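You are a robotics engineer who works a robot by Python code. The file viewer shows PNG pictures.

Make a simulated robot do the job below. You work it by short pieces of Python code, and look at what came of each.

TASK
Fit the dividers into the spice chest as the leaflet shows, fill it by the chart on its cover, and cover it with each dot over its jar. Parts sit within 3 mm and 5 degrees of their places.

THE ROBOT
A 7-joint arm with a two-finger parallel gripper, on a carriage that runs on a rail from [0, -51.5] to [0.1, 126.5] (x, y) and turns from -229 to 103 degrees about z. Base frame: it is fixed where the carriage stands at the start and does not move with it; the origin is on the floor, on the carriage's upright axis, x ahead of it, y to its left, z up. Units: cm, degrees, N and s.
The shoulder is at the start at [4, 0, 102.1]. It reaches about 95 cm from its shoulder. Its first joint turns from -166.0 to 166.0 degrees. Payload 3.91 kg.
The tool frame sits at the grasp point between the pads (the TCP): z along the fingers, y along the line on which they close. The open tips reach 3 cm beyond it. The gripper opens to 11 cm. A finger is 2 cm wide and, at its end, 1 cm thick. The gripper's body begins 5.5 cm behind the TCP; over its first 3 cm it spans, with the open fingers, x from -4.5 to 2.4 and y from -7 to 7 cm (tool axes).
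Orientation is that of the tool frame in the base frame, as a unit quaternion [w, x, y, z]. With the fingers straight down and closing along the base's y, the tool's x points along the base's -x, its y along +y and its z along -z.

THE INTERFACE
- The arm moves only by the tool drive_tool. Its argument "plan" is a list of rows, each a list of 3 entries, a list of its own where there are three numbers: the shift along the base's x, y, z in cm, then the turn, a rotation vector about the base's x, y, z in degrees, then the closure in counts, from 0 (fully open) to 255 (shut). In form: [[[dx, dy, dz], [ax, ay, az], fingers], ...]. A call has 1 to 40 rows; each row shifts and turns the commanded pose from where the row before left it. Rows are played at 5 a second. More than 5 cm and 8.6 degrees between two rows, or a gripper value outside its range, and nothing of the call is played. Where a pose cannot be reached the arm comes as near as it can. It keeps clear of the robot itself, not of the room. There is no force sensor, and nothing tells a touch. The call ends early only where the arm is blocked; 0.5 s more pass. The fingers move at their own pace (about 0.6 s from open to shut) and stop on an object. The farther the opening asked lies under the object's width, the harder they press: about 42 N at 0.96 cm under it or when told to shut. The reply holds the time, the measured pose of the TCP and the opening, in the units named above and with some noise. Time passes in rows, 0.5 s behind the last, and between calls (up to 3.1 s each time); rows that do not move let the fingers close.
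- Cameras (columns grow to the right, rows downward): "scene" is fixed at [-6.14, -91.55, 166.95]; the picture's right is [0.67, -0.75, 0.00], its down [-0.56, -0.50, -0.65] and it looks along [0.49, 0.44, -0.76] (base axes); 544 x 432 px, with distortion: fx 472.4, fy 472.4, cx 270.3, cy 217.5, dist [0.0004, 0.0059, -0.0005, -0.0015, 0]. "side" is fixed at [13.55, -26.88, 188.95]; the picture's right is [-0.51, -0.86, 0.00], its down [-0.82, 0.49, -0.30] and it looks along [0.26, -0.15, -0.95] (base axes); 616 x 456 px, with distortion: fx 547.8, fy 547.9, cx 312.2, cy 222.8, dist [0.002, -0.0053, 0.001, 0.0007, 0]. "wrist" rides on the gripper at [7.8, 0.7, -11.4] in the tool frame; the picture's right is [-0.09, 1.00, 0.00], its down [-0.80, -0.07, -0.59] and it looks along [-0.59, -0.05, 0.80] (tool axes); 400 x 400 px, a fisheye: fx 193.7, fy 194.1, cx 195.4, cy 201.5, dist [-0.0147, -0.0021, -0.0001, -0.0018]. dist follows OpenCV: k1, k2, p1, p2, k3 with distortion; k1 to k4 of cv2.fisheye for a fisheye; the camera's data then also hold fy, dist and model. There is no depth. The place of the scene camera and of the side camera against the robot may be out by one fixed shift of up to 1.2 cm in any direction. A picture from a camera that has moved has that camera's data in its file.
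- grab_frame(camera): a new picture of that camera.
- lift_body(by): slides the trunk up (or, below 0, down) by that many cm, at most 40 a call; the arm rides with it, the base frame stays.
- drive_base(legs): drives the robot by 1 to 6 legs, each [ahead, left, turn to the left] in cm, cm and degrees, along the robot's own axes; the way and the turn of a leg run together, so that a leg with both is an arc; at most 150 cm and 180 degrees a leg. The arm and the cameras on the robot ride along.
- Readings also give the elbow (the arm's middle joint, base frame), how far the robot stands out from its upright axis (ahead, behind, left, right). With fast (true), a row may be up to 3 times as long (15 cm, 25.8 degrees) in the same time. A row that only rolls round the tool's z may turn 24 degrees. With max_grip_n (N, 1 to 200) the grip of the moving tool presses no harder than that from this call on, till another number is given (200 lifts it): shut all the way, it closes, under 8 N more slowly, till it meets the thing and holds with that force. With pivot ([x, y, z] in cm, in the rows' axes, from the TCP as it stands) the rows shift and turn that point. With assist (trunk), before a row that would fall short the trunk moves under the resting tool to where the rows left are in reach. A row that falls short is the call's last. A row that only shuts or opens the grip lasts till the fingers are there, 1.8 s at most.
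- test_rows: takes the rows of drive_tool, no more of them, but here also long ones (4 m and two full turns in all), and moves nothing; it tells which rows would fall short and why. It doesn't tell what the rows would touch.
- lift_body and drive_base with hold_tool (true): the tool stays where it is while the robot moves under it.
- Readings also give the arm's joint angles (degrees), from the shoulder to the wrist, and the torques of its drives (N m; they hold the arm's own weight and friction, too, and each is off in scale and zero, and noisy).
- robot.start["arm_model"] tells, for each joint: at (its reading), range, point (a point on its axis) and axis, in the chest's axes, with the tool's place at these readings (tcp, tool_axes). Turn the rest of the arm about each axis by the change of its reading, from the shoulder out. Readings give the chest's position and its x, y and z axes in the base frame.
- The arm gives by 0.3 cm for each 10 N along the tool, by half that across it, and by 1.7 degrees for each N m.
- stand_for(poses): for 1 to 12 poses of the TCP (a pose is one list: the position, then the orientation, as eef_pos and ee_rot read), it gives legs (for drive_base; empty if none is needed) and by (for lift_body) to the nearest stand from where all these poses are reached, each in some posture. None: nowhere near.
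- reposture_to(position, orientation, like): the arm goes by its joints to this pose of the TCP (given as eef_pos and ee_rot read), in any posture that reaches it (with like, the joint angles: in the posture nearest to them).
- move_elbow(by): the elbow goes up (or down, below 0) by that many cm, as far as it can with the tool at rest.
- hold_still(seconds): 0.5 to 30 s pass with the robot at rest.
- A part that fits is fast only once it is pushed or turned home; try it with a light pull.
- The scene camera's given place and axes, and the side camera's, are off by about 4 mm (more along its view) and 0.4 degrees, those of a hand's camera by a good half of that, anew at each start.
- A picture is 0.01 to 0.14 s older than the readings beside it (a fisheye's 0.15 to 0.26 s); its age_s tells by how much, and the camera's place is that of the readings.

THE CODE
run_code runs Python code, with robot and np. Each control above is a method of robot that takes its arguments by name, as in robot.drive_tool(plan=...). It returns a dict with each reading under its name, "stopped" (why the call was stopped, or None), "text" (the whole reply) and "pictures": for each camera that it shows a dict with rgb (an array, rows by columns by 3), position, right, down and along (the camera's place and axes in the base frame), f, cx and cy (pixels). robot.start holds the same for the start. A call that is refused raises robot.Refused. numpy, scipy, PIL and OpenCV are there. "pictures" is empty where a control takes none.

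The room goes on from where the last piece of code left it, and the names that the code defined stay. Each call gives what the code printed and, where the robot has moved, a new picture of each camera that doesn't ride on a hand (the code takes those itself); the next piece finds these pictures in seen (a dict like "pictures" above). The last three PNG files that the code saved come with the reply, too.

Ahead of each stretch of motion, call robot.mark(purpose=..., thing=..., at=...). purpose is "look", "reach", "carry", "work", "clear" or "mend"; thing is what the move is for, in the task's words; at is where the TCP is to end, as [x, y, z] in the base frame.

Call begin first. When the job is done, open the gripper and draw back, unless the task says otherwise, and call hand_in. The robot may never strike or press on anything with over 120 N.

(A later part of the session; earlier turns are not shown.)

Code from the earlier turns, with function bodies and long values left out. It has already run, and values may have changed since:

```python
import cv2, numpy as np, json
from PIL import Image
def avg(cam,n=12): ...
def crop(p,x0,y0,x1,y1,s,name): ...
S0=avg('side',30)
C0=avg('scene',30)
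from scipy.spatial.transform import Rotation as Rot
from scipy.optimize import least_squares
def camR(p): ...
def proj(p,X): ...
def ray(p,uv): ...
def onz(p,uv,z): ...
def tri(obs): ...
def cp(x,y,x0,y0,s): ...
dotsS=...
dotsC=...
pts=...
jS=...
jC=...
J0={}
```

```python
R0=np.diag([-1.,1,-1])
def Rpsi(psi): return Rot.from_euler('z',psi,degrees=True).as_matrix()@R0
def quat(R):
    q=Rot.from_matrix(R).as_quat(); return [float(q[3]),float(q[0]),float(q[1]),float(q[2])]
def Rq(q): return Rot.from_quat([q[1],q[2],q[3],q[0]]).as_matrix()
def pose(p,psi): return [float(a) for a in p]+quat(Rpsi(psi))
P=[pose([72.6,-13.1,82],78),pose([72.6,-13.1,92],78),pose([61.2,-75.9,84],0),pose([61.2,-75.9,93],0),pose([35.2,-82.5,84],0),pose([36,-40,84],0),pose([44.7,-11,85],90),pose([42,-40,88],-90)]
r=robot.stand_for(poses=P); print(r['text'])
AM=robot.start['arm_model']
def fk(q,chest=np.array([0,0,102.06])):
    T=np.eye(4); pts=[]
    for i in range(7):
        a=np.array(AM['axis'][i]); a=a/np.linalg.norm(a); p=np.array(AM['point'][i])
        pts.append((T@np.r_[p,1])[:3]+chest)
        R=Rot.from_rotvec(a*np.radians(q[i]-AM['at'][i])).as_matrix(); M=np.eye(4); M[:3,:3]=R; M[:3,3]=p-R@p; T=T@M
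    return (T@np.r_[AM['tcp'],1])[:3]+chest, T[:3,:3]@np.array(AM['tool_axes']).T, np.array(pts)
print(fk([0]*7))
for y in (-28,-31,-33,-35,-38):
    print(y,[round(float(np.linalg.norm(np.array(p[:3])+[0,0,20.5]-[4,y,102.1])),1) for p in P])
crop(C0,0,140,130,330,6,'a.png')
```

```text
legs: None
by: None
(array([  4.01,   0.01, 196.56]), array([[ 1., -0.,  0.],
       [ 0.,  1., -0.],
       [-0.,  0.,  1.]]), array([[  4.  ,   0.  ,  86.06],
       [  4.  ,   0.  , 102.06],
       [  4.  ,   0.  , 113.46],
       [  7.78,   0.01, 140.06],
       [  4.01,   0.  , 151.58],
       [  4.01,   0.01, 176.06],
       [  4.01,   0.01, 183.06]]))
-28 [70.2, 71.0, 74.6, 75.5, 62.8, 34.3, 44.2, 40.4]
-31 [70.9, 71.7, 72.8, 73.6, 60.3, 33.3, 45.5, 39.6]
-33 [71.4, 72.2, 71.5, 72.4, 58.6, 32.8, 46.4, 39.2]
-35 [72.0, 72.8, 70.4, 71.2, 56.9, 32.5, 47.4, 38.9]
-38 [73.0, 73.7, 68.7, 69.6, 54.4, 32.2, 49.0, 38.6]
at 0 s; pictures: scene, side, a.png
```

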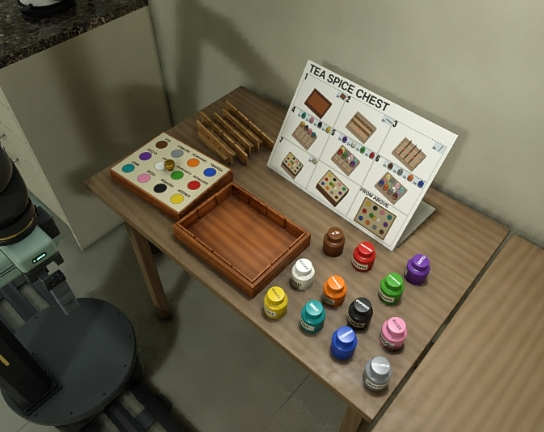

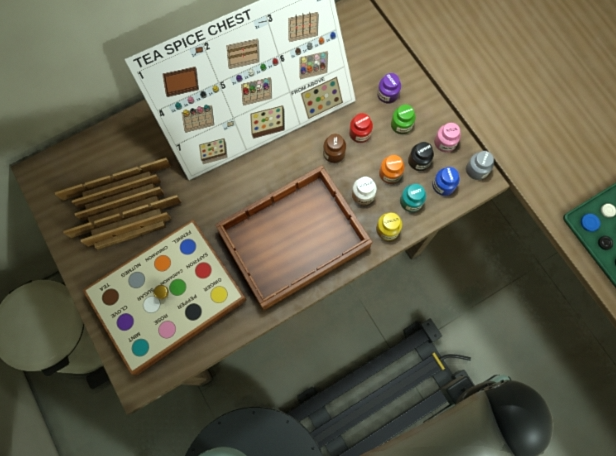

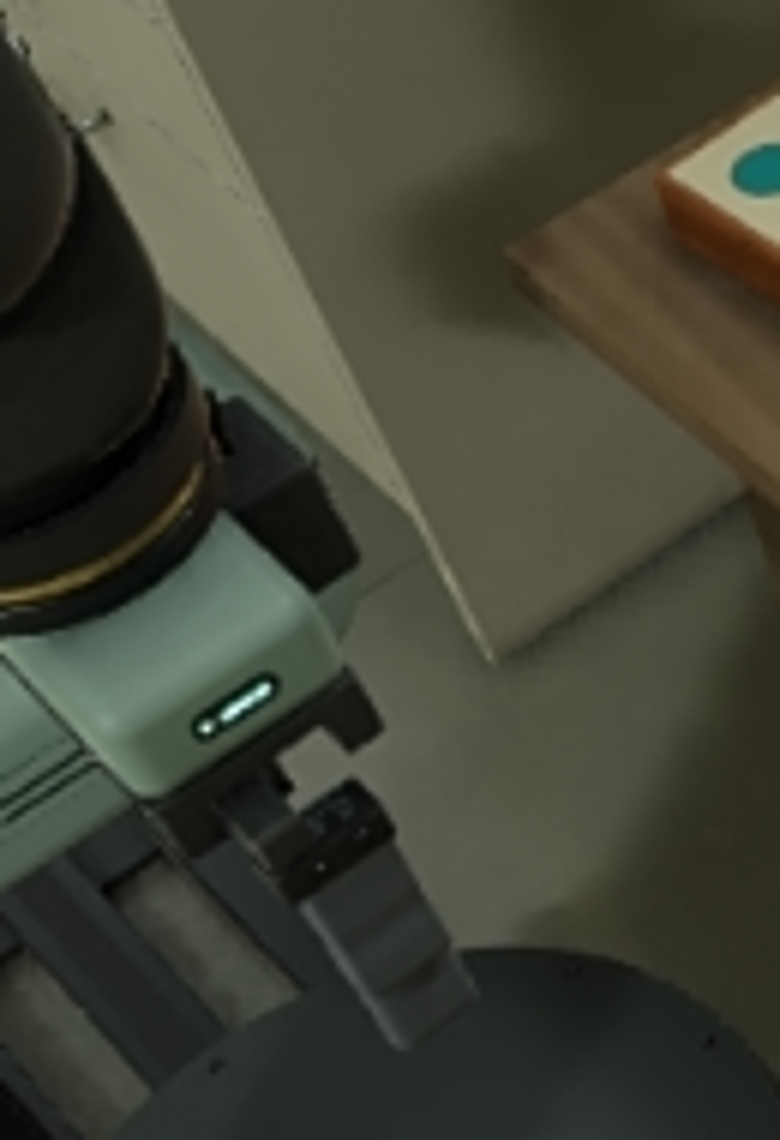

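```python
cmd=dict(p=np.array(robot.start['eef_pos'],float),psi=0.0,g=0.0)
LOG=[]; WP={}
def cnt(w): return float(np.clip(255*(1-w/11.0),0,255))
def make_rows(wps,acc=1.3):
    # wps: list of dict(p,psi,w,v,r) ; v = speed (cm/row) on the segment that ends there, r = corner radius
    Q=[np.r_[cmd['p'],cmd['psi'],cmd['g']]]; V=[]; RR=[0]
    for w in wps:
        q=Q[-1].copy()
        if 'p' in w: q[:3]=w['p']
        if 'psi' in w: q[3]=w['psi']
        if 'w' in w: q[4]=cnt(w['w'])
        Q.append(q); V.append(w.get('v',4.4)); RR.append(w.get('r',3.0))
    Q=np.array(Q); n=len(Q); K=0.55
    def L(d): return np.maximum(np.linalg.norm(d[...,:3],axis=-1),np.abs(d[...,3])*K)
    ls=np.maximum(L(np.diff(Q,axis=0)),1e-6)
    pts=[Q[0]]; vs=[V[0]]
    cur=Q[0]
    for i in range(1,n):
        if i<n-1:
            r=min(RR[i],0.5*ls[i-1] if i>1 else 0.9*ls[i-1],0.5*ls[i] if i<n-2 else 0.9*ls[i])
            a=Q[i]+(Q[i-1]-Q[i])*r/ls[i-1]; b=Q[i]+(Q[i+1]-Q[i])*r/ls[i]
        else: a=Q[i]
        for t in np.linspace(0,1,200)[1:]: pts.append(cur+(a-cur)*t); vs.append(V[i-1])
        if i<n-1:
            d1=(Q[i]-Q[i-1])[:3]; d2=(Q[i+1]-Q[i])[:3]
            c=np.dot(d1,d2)/max(np.linalg.norm(d1)*np.linalg.norm(d2),1e-9); ang=np.arccos(np.clip(c,-1,1))
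            vc=min(max(V[i-1],V[i]),np.sqrt(acc*max(r,0.2)/max(np.tan(ang/2),1e-3))*1.1)
            for t in np.linspace(0,1,60)[1:]: pts.append((1-t)**2*a+2*t*(1-t)*Q[i]+t*t*b); vs.append(min(vc,V[i-1]*(1-t)+V[i]*t))
            cur=b
    pts=np.array(pts); vs=np.array(vs); ds=L(np.diff(pts,axis=0))+1e-9
    vs[0]=0.15; vs[-1]=0.1
    for i in range(1,len(vs)): vs[i]=min(vs[i],np.sqrt(vs[i-1]**2+2*acc*ds[i-1]))
    for i in range(len(vs)-2,-1,-1): vs[i]=min(vs[i],np.sqrt(vs[i+1]**2+2*acc*ds[i]))
    T=np.r_[0,np.cumsum(ds/(0.5*(vs[1:]+vs[:-1])))]
    N=max(1,int(np.ceil(T[-1]-0.15))); tt=np.linspace(0,T[-1],N+1)
    S=np.stack([np.interp(tt,T,pts[:,k]) for k in range(5)],1)
    rows=[[[float(x) for x in (S[i+1,:3]-S[i,:3])],[0.,0.,float(S[i+1,3]-S[i,3])],int(round(S[i+1,4]))] for i in range(N)]
    return rows,S
def state(r):
    R=Rq(r['ee_rot']); e=Rot.from_matrix(R@Rpsi(cmd['psi']).T).as_rotvec(degrees=True)
    print('t',r['t'],'stop',r['stopped'],'pos',np.array(r['eef_pos']),'err',np.array(r['eef_pos'])-cmd['p'],'psi',round(cmd['psi'],2),'roterr',e,'w',r['width'])
    print('   q',r['joint angles'],'tau',r['joint torques'],'chest',r['chest position'])
def play(rows,**kw):
    global last
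    r=robot.drive_tool(plan=rows,**kw); last=r
    for a in rows: cmd['p']=cmd['p']+np.array(a[0]); cmd['psi']+=a[1][2]
    cmd['g']=rows[-1][2]; LOG.append((dict(cmd),{k:v for k,v in r.items() if k!='pictures'})); state(r)
    if r['stopped']: print('STOPPED',r['text'])
    return r
def go(wps,test=False,acc=1.3,extra=None,**kw):
    rows,S=make_rows(wps,acc)
    if extra: rows=rows+extra
    if test:
        print(len(rows),robot.test_rows(plan=rows)['text']); return S
    return play(rows,**kw)
def snap(name,n=8,s=2.5,fn='w.png'):
    p=avg('wrist',n); p['eef']=np.array(last['eef_pos']); p['q']=last['ee_rot']; p['cmd']=dict(cmd); p['joints']=last['joint angles']; WP[name]=p
    if fn: Image.fromarray(p['rgb']).resize((int(400*s),)*2,Image.BICUBIC).save(fn)
    return p
go([dict(p=[37,-39,97],psi=35,w=6),dict(p=[52,-25,95],psi=62,w=3),dict(p=[71,-13.5,91],psi=78,w=2.2),dict(p=[72.6,-13.1,82.5])],test=True)
robot.mark(purpose='reach',thing='first long divider',at=[72.6,-13.1,83])
r=go([dict(p=[37,-39,97],psi=35,w=8)])
print(r['text'])
p=snap('A'); print({a:b for a,b in p.items() if a!='rgb'})
```

```text
26 every row is in reach
t 3.3 stop None pos [ 36.97 -38.89  96.88] err [-0.03  0.11 -0.12] psi 35.0 roterr [ 0.    0.   -0.09] w 8.02
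   q [40.0, 25.3, -12.4, 100.1, 6.4, 55.3, -89.8] tau [0.58, -17.48, -1.18, -6.97, -0.09, -0.1, -0.11] chest [-0.01, -0.04, 102.06]
t: 3.3
eef_pos: [36.97, -38.89, 96.88]
ee_rot: [0.0, -0.3, 0.954, 0.0]
width: 8.02
joint angles: [40.0, 25.3, -12.4, 100.1, 6.4, 55.3, -89.8]
joint torques: [0.58, -17.48, -1.18, -6.97, -0.09, -0.1, -0.11]
elbow: [18.61, -13.02, 135.04]
joints allow a turn about the tool's z of: [300.0, -140.0]
trunk travel left (down, up): [-46.6, 12.4]
robot x, y, heading: [0.23, -0.25, -0.1]
stands out: [42.7, 20.9, 147.5, 72.5]
chest position: [-0.01, -0.04, 102.06]
chest axes: [[1.0, 0.0, 0.0001], [0.0, 1.0, -0.0001], [-0.0001, 0.0001, 1.0]]
{'position': array([ 30.31, -42.79, 108.53]), 'right': array([-0.5 ,  0.87,  0.  ]), 'down': array([0.7 , 0.4 , 0.59]), 'along': array([ 0.52,  0.3 , -0.8 ]), 'f': 193.7, 'cx': 195.4, 'cy': 201.5, 'fy': 194.1, 'dist': array([-0.01, -0.  , -0.  , -0.  ]), 'model': 'fisheye', 'age_s': 0.21, 'eef': array([ 36.97, -38.89,  96.88]), 'q': [0.0, -0.3, 0.954, 0.0], 'cmd': {'p': array([ 37., -39.,  97.]), 'psi': 35.0, 'g': 70}, 'joints': [40.0, 25.3, -12.4, 100.1, 6.4, 55.3, -89.8]}
at 3 s; pictures: scene, side, w.png
```

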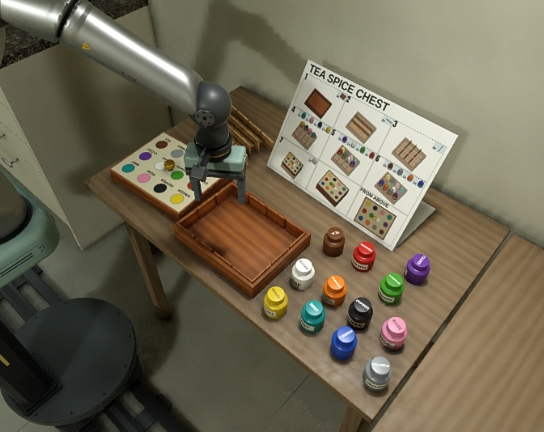

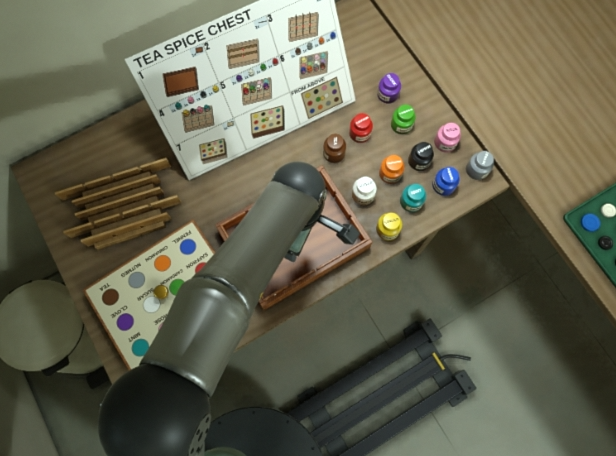

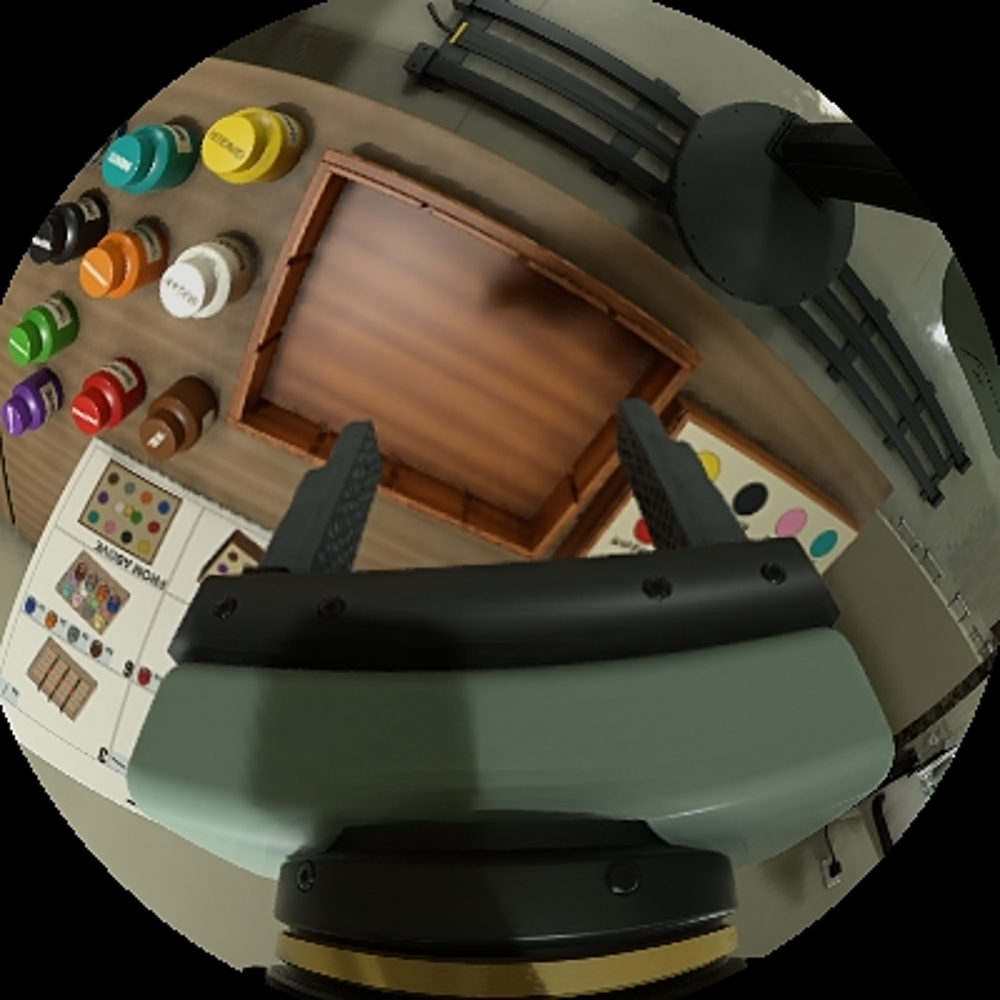

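```python
def ortho(p,z,x0,x1,y0,y1,s=30,fn=None,grid=0,gain=1.0):
    # picture up = +x, picture right = -y
    xs=x1-(np.arange(int((x1-x0)*s))+.5)/s; ys=y1-(np.arange(int((y1-y0)*s))+.5)/s
    X,Y=np.meshgrid(xs,ys,indexing='ij'); P=np.stack([X.ravel(),Y.ravel(),np.full(X.size,z)],1)
    uv=proj(p,P).astype(np.float32).reshape(X.shape+(2,))
    im=cv2.remap(p['rgb'],uv[...,0],uv[...,1],cv2.INTER_CUBIC)
    im=np.clip(im.astype(float)*gain,0,255).astype(np.uint8)
    if grid:
        for x in np.arange(np.ceil(x0/grid)*grid,x1,grid):
            v=int((x1-x)*s); cv2.line(im,(0,v),(12,v),(0,255,255),1); cv2.putText(im,'%g'%x,(14,v+4),0,0.4,(0,255,255),1)
        for y in np.arange(np.ceil(y0/grid)*grid,y1,grid):
            u=int((y1-y)*s); cv2.line(im,(u,0),(u,12),(0,255,255),1); cv2.putText(im,'%g'%y,(u-12,24),0,0.4,(0,255,255),1)
    if fn: Image.fromarray(im).save(fn)
    return im
WP['A']=dict(WP['A'],rgb=avg('wrist',24)['rgb'])
SA=avg('side',8); CA=avg('scene',8)
r=go([dict(p=[50,-28,94],psi=58,w=6)])
p=snap('B',24); SB=avg('side',8); CB=avg('scene',8)
ortho(WP['A'],81,28,58,-58,-22,32,'a.png',2,1.3); ortho(WP['B'],81,28,78,-58,4,20,'b.png',5,1.3);
```

```text
t 5.2 stop None pos [ 49.95 -28.03  94.04] err [-0.05 -0.03  0.04] psi 58.0 roterr [ 0.16 -0.04 -0.1 ] w 6.04
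   q [28.5, 30.8, -3.8, 95.7, 2.6, 53.7, -91.2] tau [1.36, -19.18, -0.22, -7.16, 0.04, -0.12, -0.17] chest [-0.02, -0.05, 102.06]
at 5 s; pictures: scene, side, w.png, a.png, b.png
```

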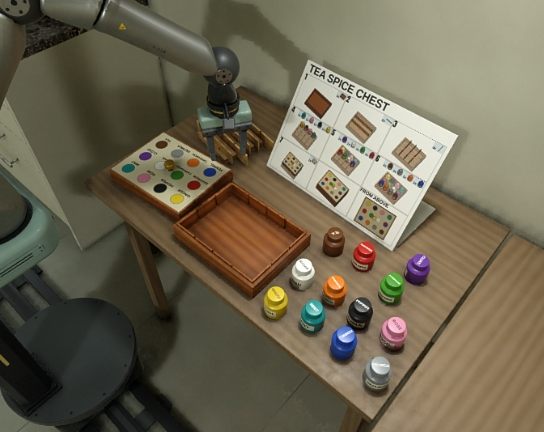

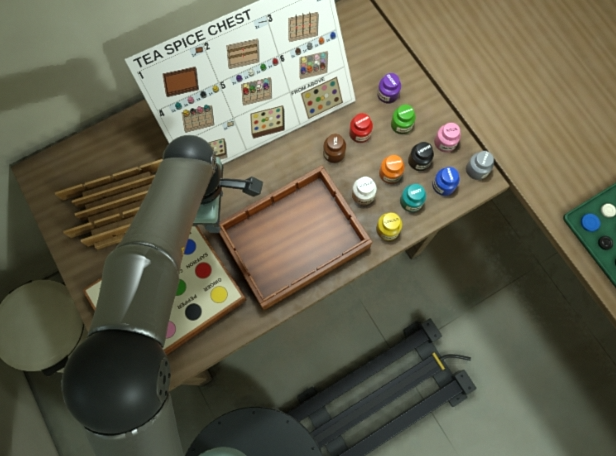

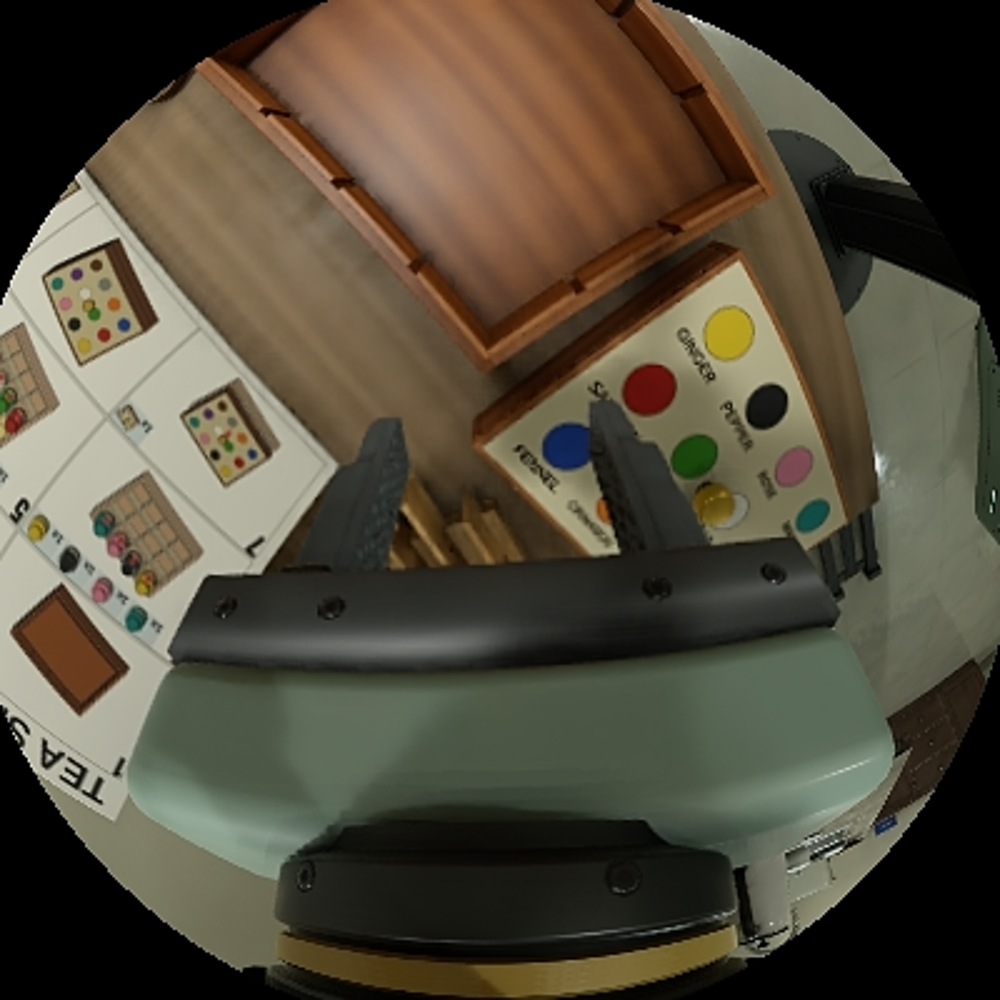

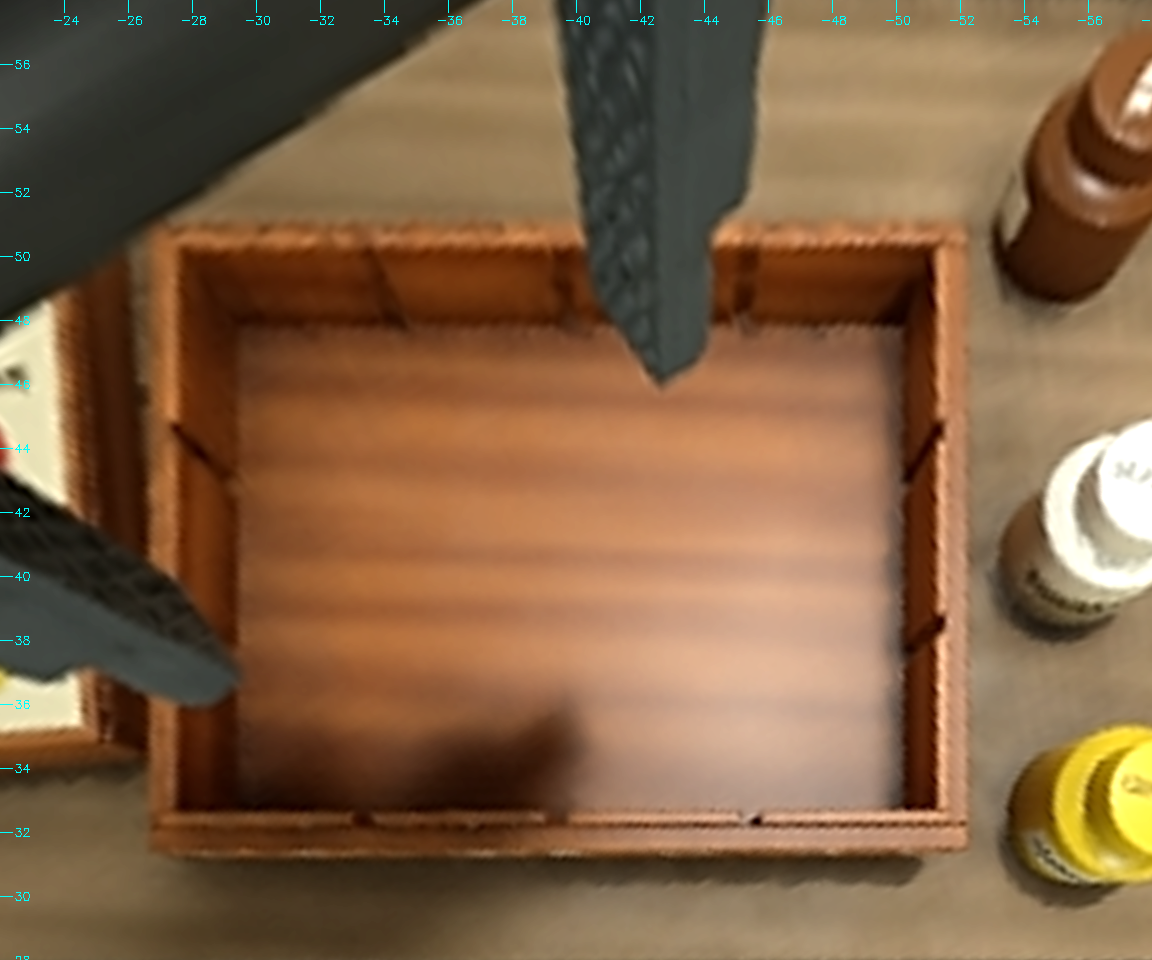

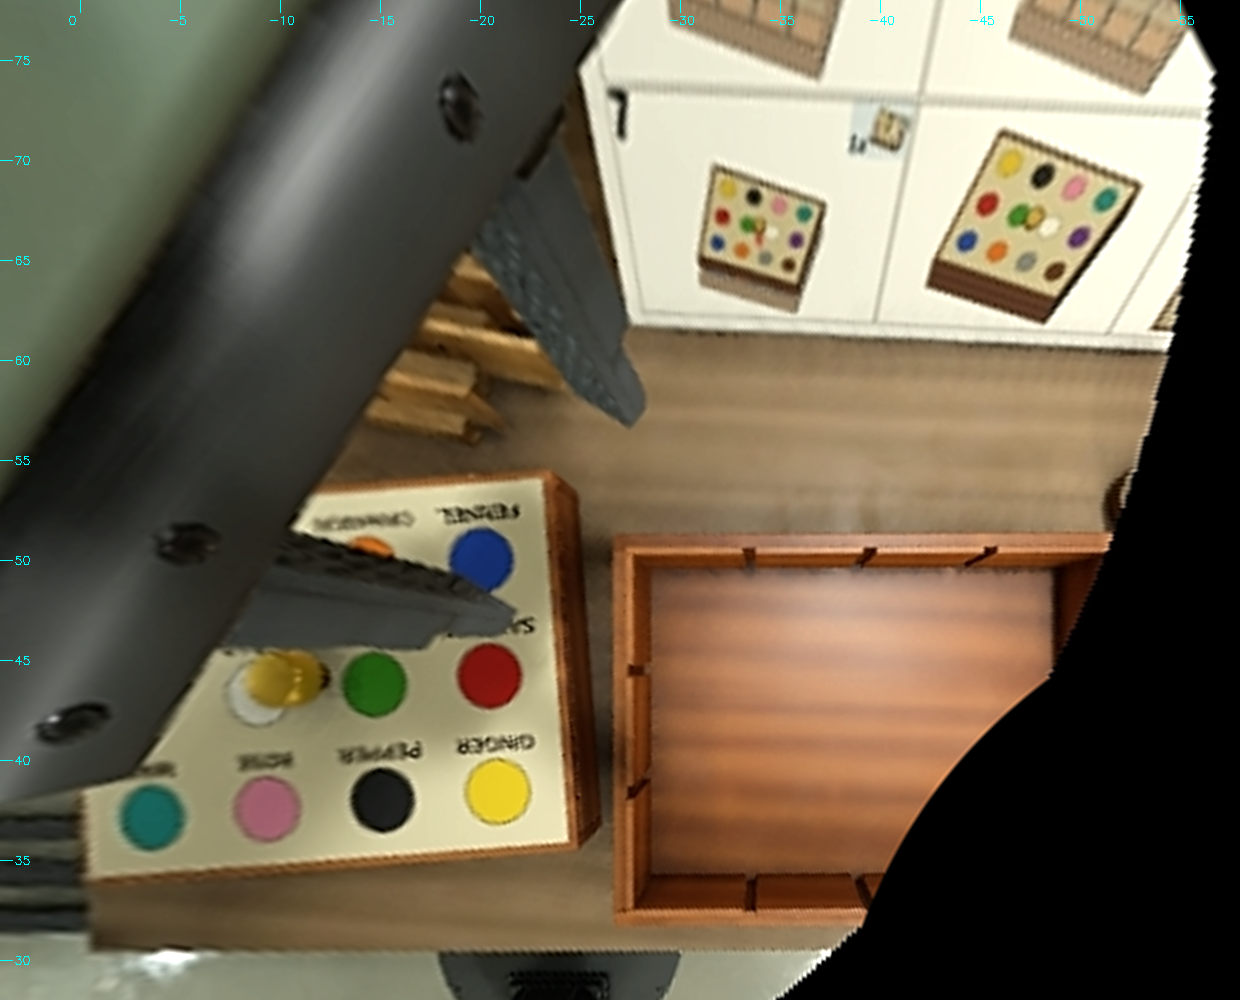

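```python
r=go([dict(p=[70.5,-13.2,88.5],psi=78,w=2.4)])
p=snap('C',24); SC=avg('side',8); CC=avg('scene',8)
ortho(WP['C'],81.5,54,80,-30,2,35,'a.png',2,1.5);
crop(CC,180,40,300,185,7,'b.png')
```

```text
t 7.5 stop None pos [ 70.44 -13.14  88.61] err [-0.06  0.06  0.11] psi 78.0 roterr [ 0.02  0.16 -0.34] w 2.44
   q [12.4, 55.6, 2.7, 58.9, -2.5, 65.8, -87.5] tau [0.29, -24.09, 0.42, -8.46, -0.04, -0.16, -0.08] chest [-0.02, -0.06, 102.06]
at 8 s; pictures: scene, side, w.png, a.png, b.png
```

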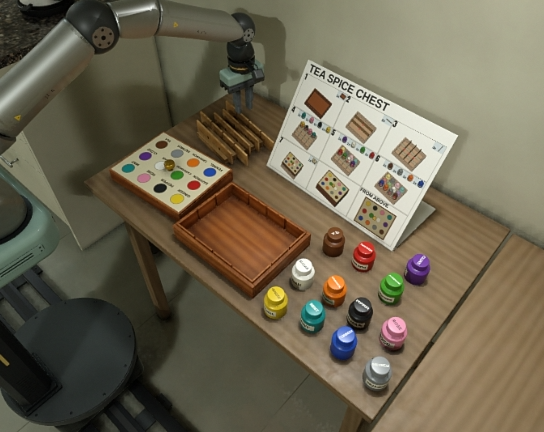

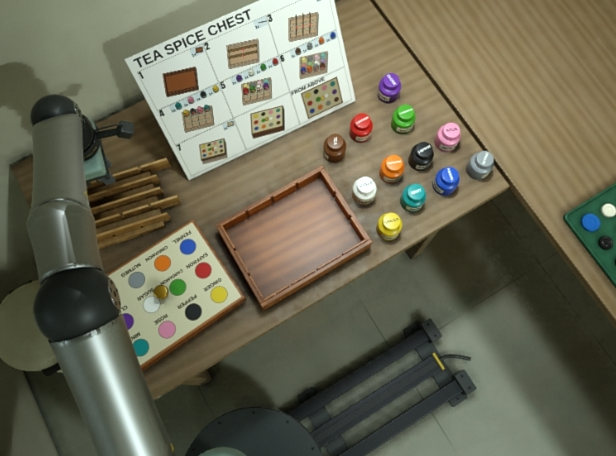

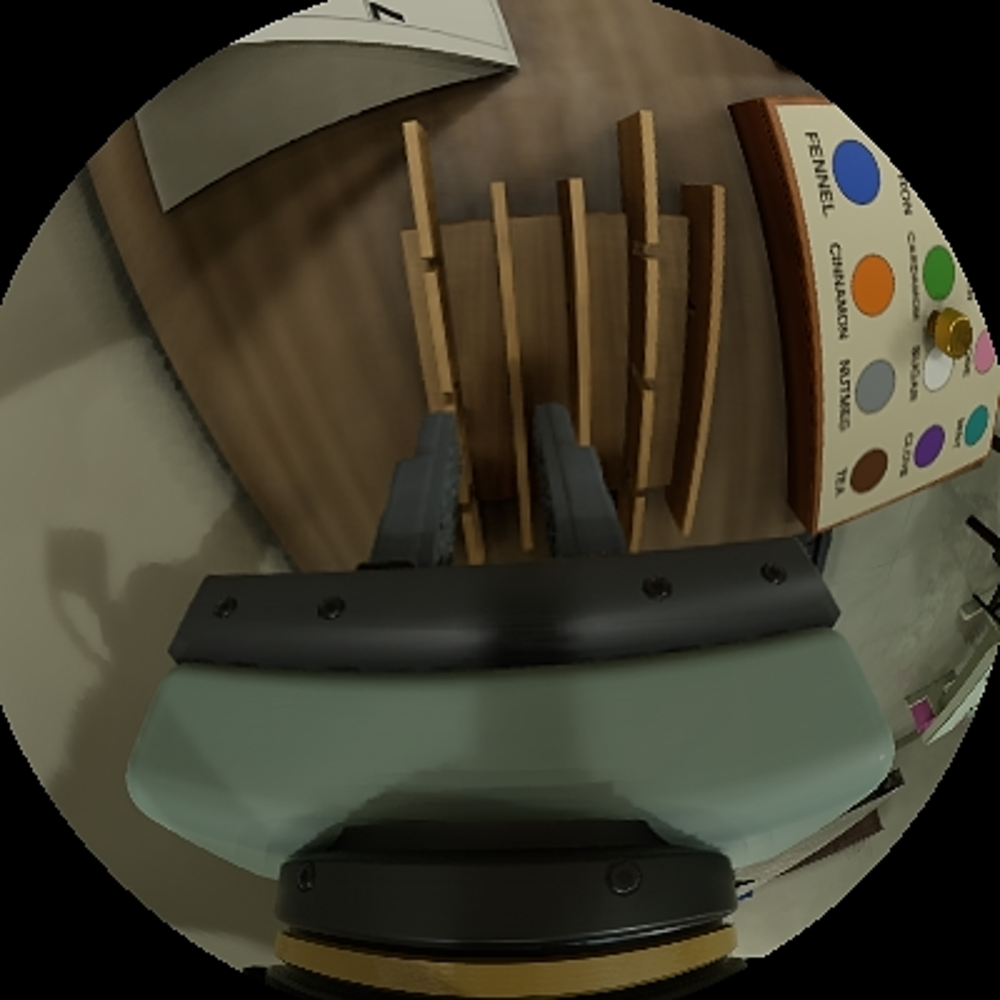

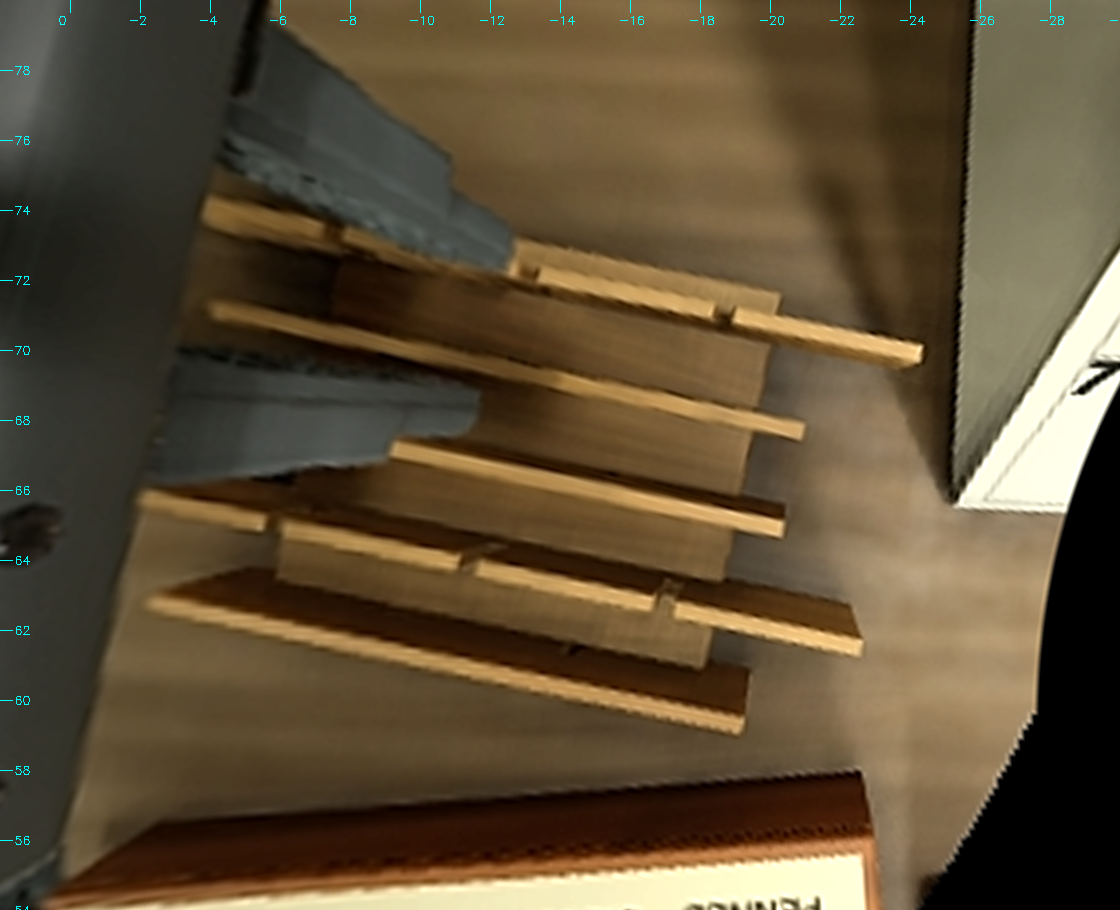

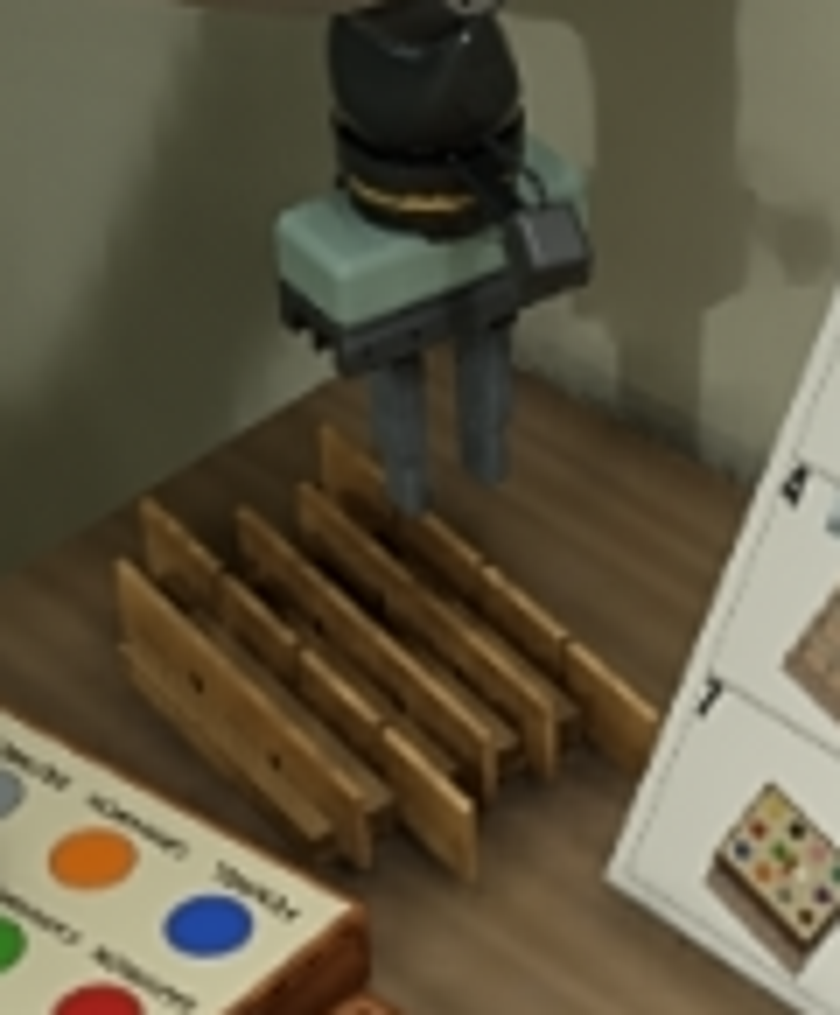

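```python
from scipy.ndimage import map_coordinates, gaussian_filter1d
def samp(p,X,order=1):
    uv=proj(p,X.reshape(-1,3)); im=p['rgb'].astype(float)
    return np.stack([map_coordinates(im[...,c],[uv[:,1],uv[:,0]],order=order,mode='nearest') for c in range(3)],-1).reshape(X.shape[:-1]+(3,))
def circ(p,c,r0,dr=0.5,it=3,angs=None,tol=0.06):
    c=np.array(c,float); th=np.radians(np.arange(0,360,5.) if angs is None else angs); D=np.stack([np.cos(th),np.sin(th),0*th],1); r=r0
    for k in range(it):
        rs=np.linspace(r-dr,r+dr,61); I=samp(p,c+D[:,None,:]*rs[None,:,None])
        g=np.linalg.norm(gaussian_filter1d(I,2.5,axis=1,order=1),axis=2); g[:,:2]=0; g[:,-2:]=0
        j=g.argmax(1); re=[]
        for a,b in zip(g,j):
            w=np.clip(a-0.6*a[b],0,None); m=np.abs(np.arange(61)-b)<14; re.append((w*m*rs).sum()/(w*m).sum())
        E=c[:2]+D[:,:2]*np.array(re)[:,None]
        s=least_squares(lambda x:np.r_[np.linalg.norm(E-x[:2],axis=1)-x[2],0.05*(x[2]-r0)],np.r_[c[:2],r],loss='cauchy',f_scale=tol*0.6)
        c[:2]=s.x[:2]; r=s.x[2]; res=s.fun[:-1]; dr=max(dr*0.7,0.3)
    return c,r,float(np.mean(np.abs(res)<tol)),E
rowsN=[['teal','pink','black','yellow'],['purple','white','green','red'],['brown','grey','orange','blue']]
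DIJ={k:(i-1,1.5-j) for i,rw in enumerate(rowsN) for j,k in enumerate(rw)}
VIEWS={'S':S0,'K':C0,'A':WP['A'],'B':WP['B'],'C':WP['C']}
OBS=[]  # (view,name,uv,sigma)
init={'S':{k:cp(*v,70,210,6) for k,v in dotsS.items() if k!='white'},'K':{k:cp(*v,100,120,6) for k,v in dotsC.items() if k!='white'},
 'A':{k:cp(*v,0,0,2.5) for k,v in dict(black=(750,498),pink=(791,523),teal=(824,543)).items()},
 'B':{k:cp(*v,0,0,2.5) for k,v in dict(yellow=(729,333),red=(650,389),black=(766,406),pink=(794,467),teal=(812,516),green=(694,457),blue=(568,446)).items()},
 'C':{k:cp(*v,0,0,2.5) for k,v in dict(blue=(856,172),orange=(873,285),grey=(875,386),brown=(868,470),purple=(929,445),green=(938,272),teal=(976,425)).items()}}
for v,d in init.items():
    for k,uv in d.items():
        c,r,f,E=circ(VIEWS[v],onz(VIEWS[v],uv,80.5)[0],1.6,0.6,tol=0.1)
        u=proj(VIEWS[v],c)[0]; print(v,k,c,round(r,2),round(f,2),u-uv); OBS.append((v,'dot_'+k,u,0.15 if f>0.85 else 0.4))
crop(WP['C'],150,30,310,235,6,'a.png'); crop(WP['B'],70,0,320,160,5,'b.png'); crop(WP['A'],80,50,290,230,6,'c.png')
```

```text
S brown [50.18 -1.9  80.5 ] 1.67 1.0 [-0.12  0.1 ]
S grey [50.6  -7.86 80.5 ] 1.71 0.97 [-0.07  0.08]
S orange [ 51.04 -13.85  80.5 ] 1.72 1.0 [-0.06  0.09]
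S blue [ 51.45 -19.84  80.5 ] 1.67 1.0 [-0.15  0.04]
S purple [44.17 -2.33 80.5 ] 1.69 1.0 [0.03 0.07]
S green [ 45.02 -14.27  80.5 ] 1.71 0.99 [-0.02  0.06]
S red [ 45.46 -20.25  80.5 ] 1.67 1.0 [-0.15  0.13]
S teal [38.19 -2.75 80.5 ] 1.69 1.0 [-0. -0.]
S pink [38.62 -8.71 80.5 ] 1.76 0.94 [-0.03  0.02]
S black [ 39.04 -14.69  80.5 ] 1.66 1.0 [-0.08  0.18]
S yellow [ 39.47 -20.67  80.5 ] 1.77 0.97 [-0.04  0.17]
K brown [49.31 -1.12 80.5 ] 1.66 0.75 [ 0.1  -0.01]
K grey [49.74 -7.14 80.5 ] 1.74 0.89 [-0.13  0.01]
K orange [ 50.22 -13.17  80.5 ] 1.73 0.92 [ 0.02 -0.04]
K blue [ 50.63 -19.19  80.5 ] 1.67 0.89 [-0.07  0.06]
K purple [43.28 -1.53 80.5 ] 1.68 0.88 [-0.05  0.13]
K green [ 44.16 -13.65  80.5 ] 1.72 0.89 [-0.04  0.02]
K red [ 44.58 -19.63  80.5 ] 1.68 0.96 [-0.26  0.01]
K teal [37.26 -1.97 80.5 ] 1.71 0.9 [-0.07  0.04]
K pink [37.7 -8.  80.5] 1.81 0.75 [-0.11 -0.02]
K black [ 38.13 -14.06  80.5 ] 1.66 0.94 [0.02 0.05]
K yellow [ 38.54 -20.08  80.5 ] 1.79 0.97 [-0.04 -0.02]
A black [ 37.51 -14.7   80.5 ] 1.63 0.99 [0.08 0.36]
A pink [37.07 -8.75 80.5 ] 1.74 0.67 [-0.04  0.09]
A teal [36.64 -2.85 80.5 ] 1.68 0.74 [-0.2   0.22]
B yellow [ 38.28 -20.62  80.5 ] 1.73 0.99 [0.03 0.3 ]
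B red [ 44.18 -20.19  80.5 ] 1.67 1.0 [-0.21  0.45]
B black [ 37.85 -14.74  80.5 ] 1.64 1.0 [0.26 0.33]
B pink [37.39 -8.86 80.5 ] 1.75 0.97 [-0.17 -0.  ]
B teal [36.94 -2.99 80.5 ] 1.68 0.89 [ 0.18 -0.07]
B green [ 43.75 -14.32  80.5 ] 1.67 0.99 [ 0.1  -0.03]
B blue [ 50.11 -19.81  80.5 ] 1.63 0.78 [0.09 0.32]
C blue [ 50.69 -19.63  80.5 ] 1.67 1.0 [ 0.39 -0.1 ]
C orange [ 50.26 -13.76  80.5 ] 1.69 1.0 [0.14 0.13]
C grey [49.85 -7.9  80.5 ] 1.69 1.0 [0.17 0.38]
C brown [49.44 -2.06 80.5 ] 1.63 0.99 [0.4 0.4]
C purple [43.52 -2.49 80.5 ] 1.66 0.9 [0.09 0.48]
C green [ 44.34 -14.2   80.5 ] 1.69 0.93 [0.46 0.41]
C teal [37.61 -2.92 80.5 ] 1.66 0.83 [0.15 0.1 ]
at 8 s; pictures: a.png, b.png, c.png
```

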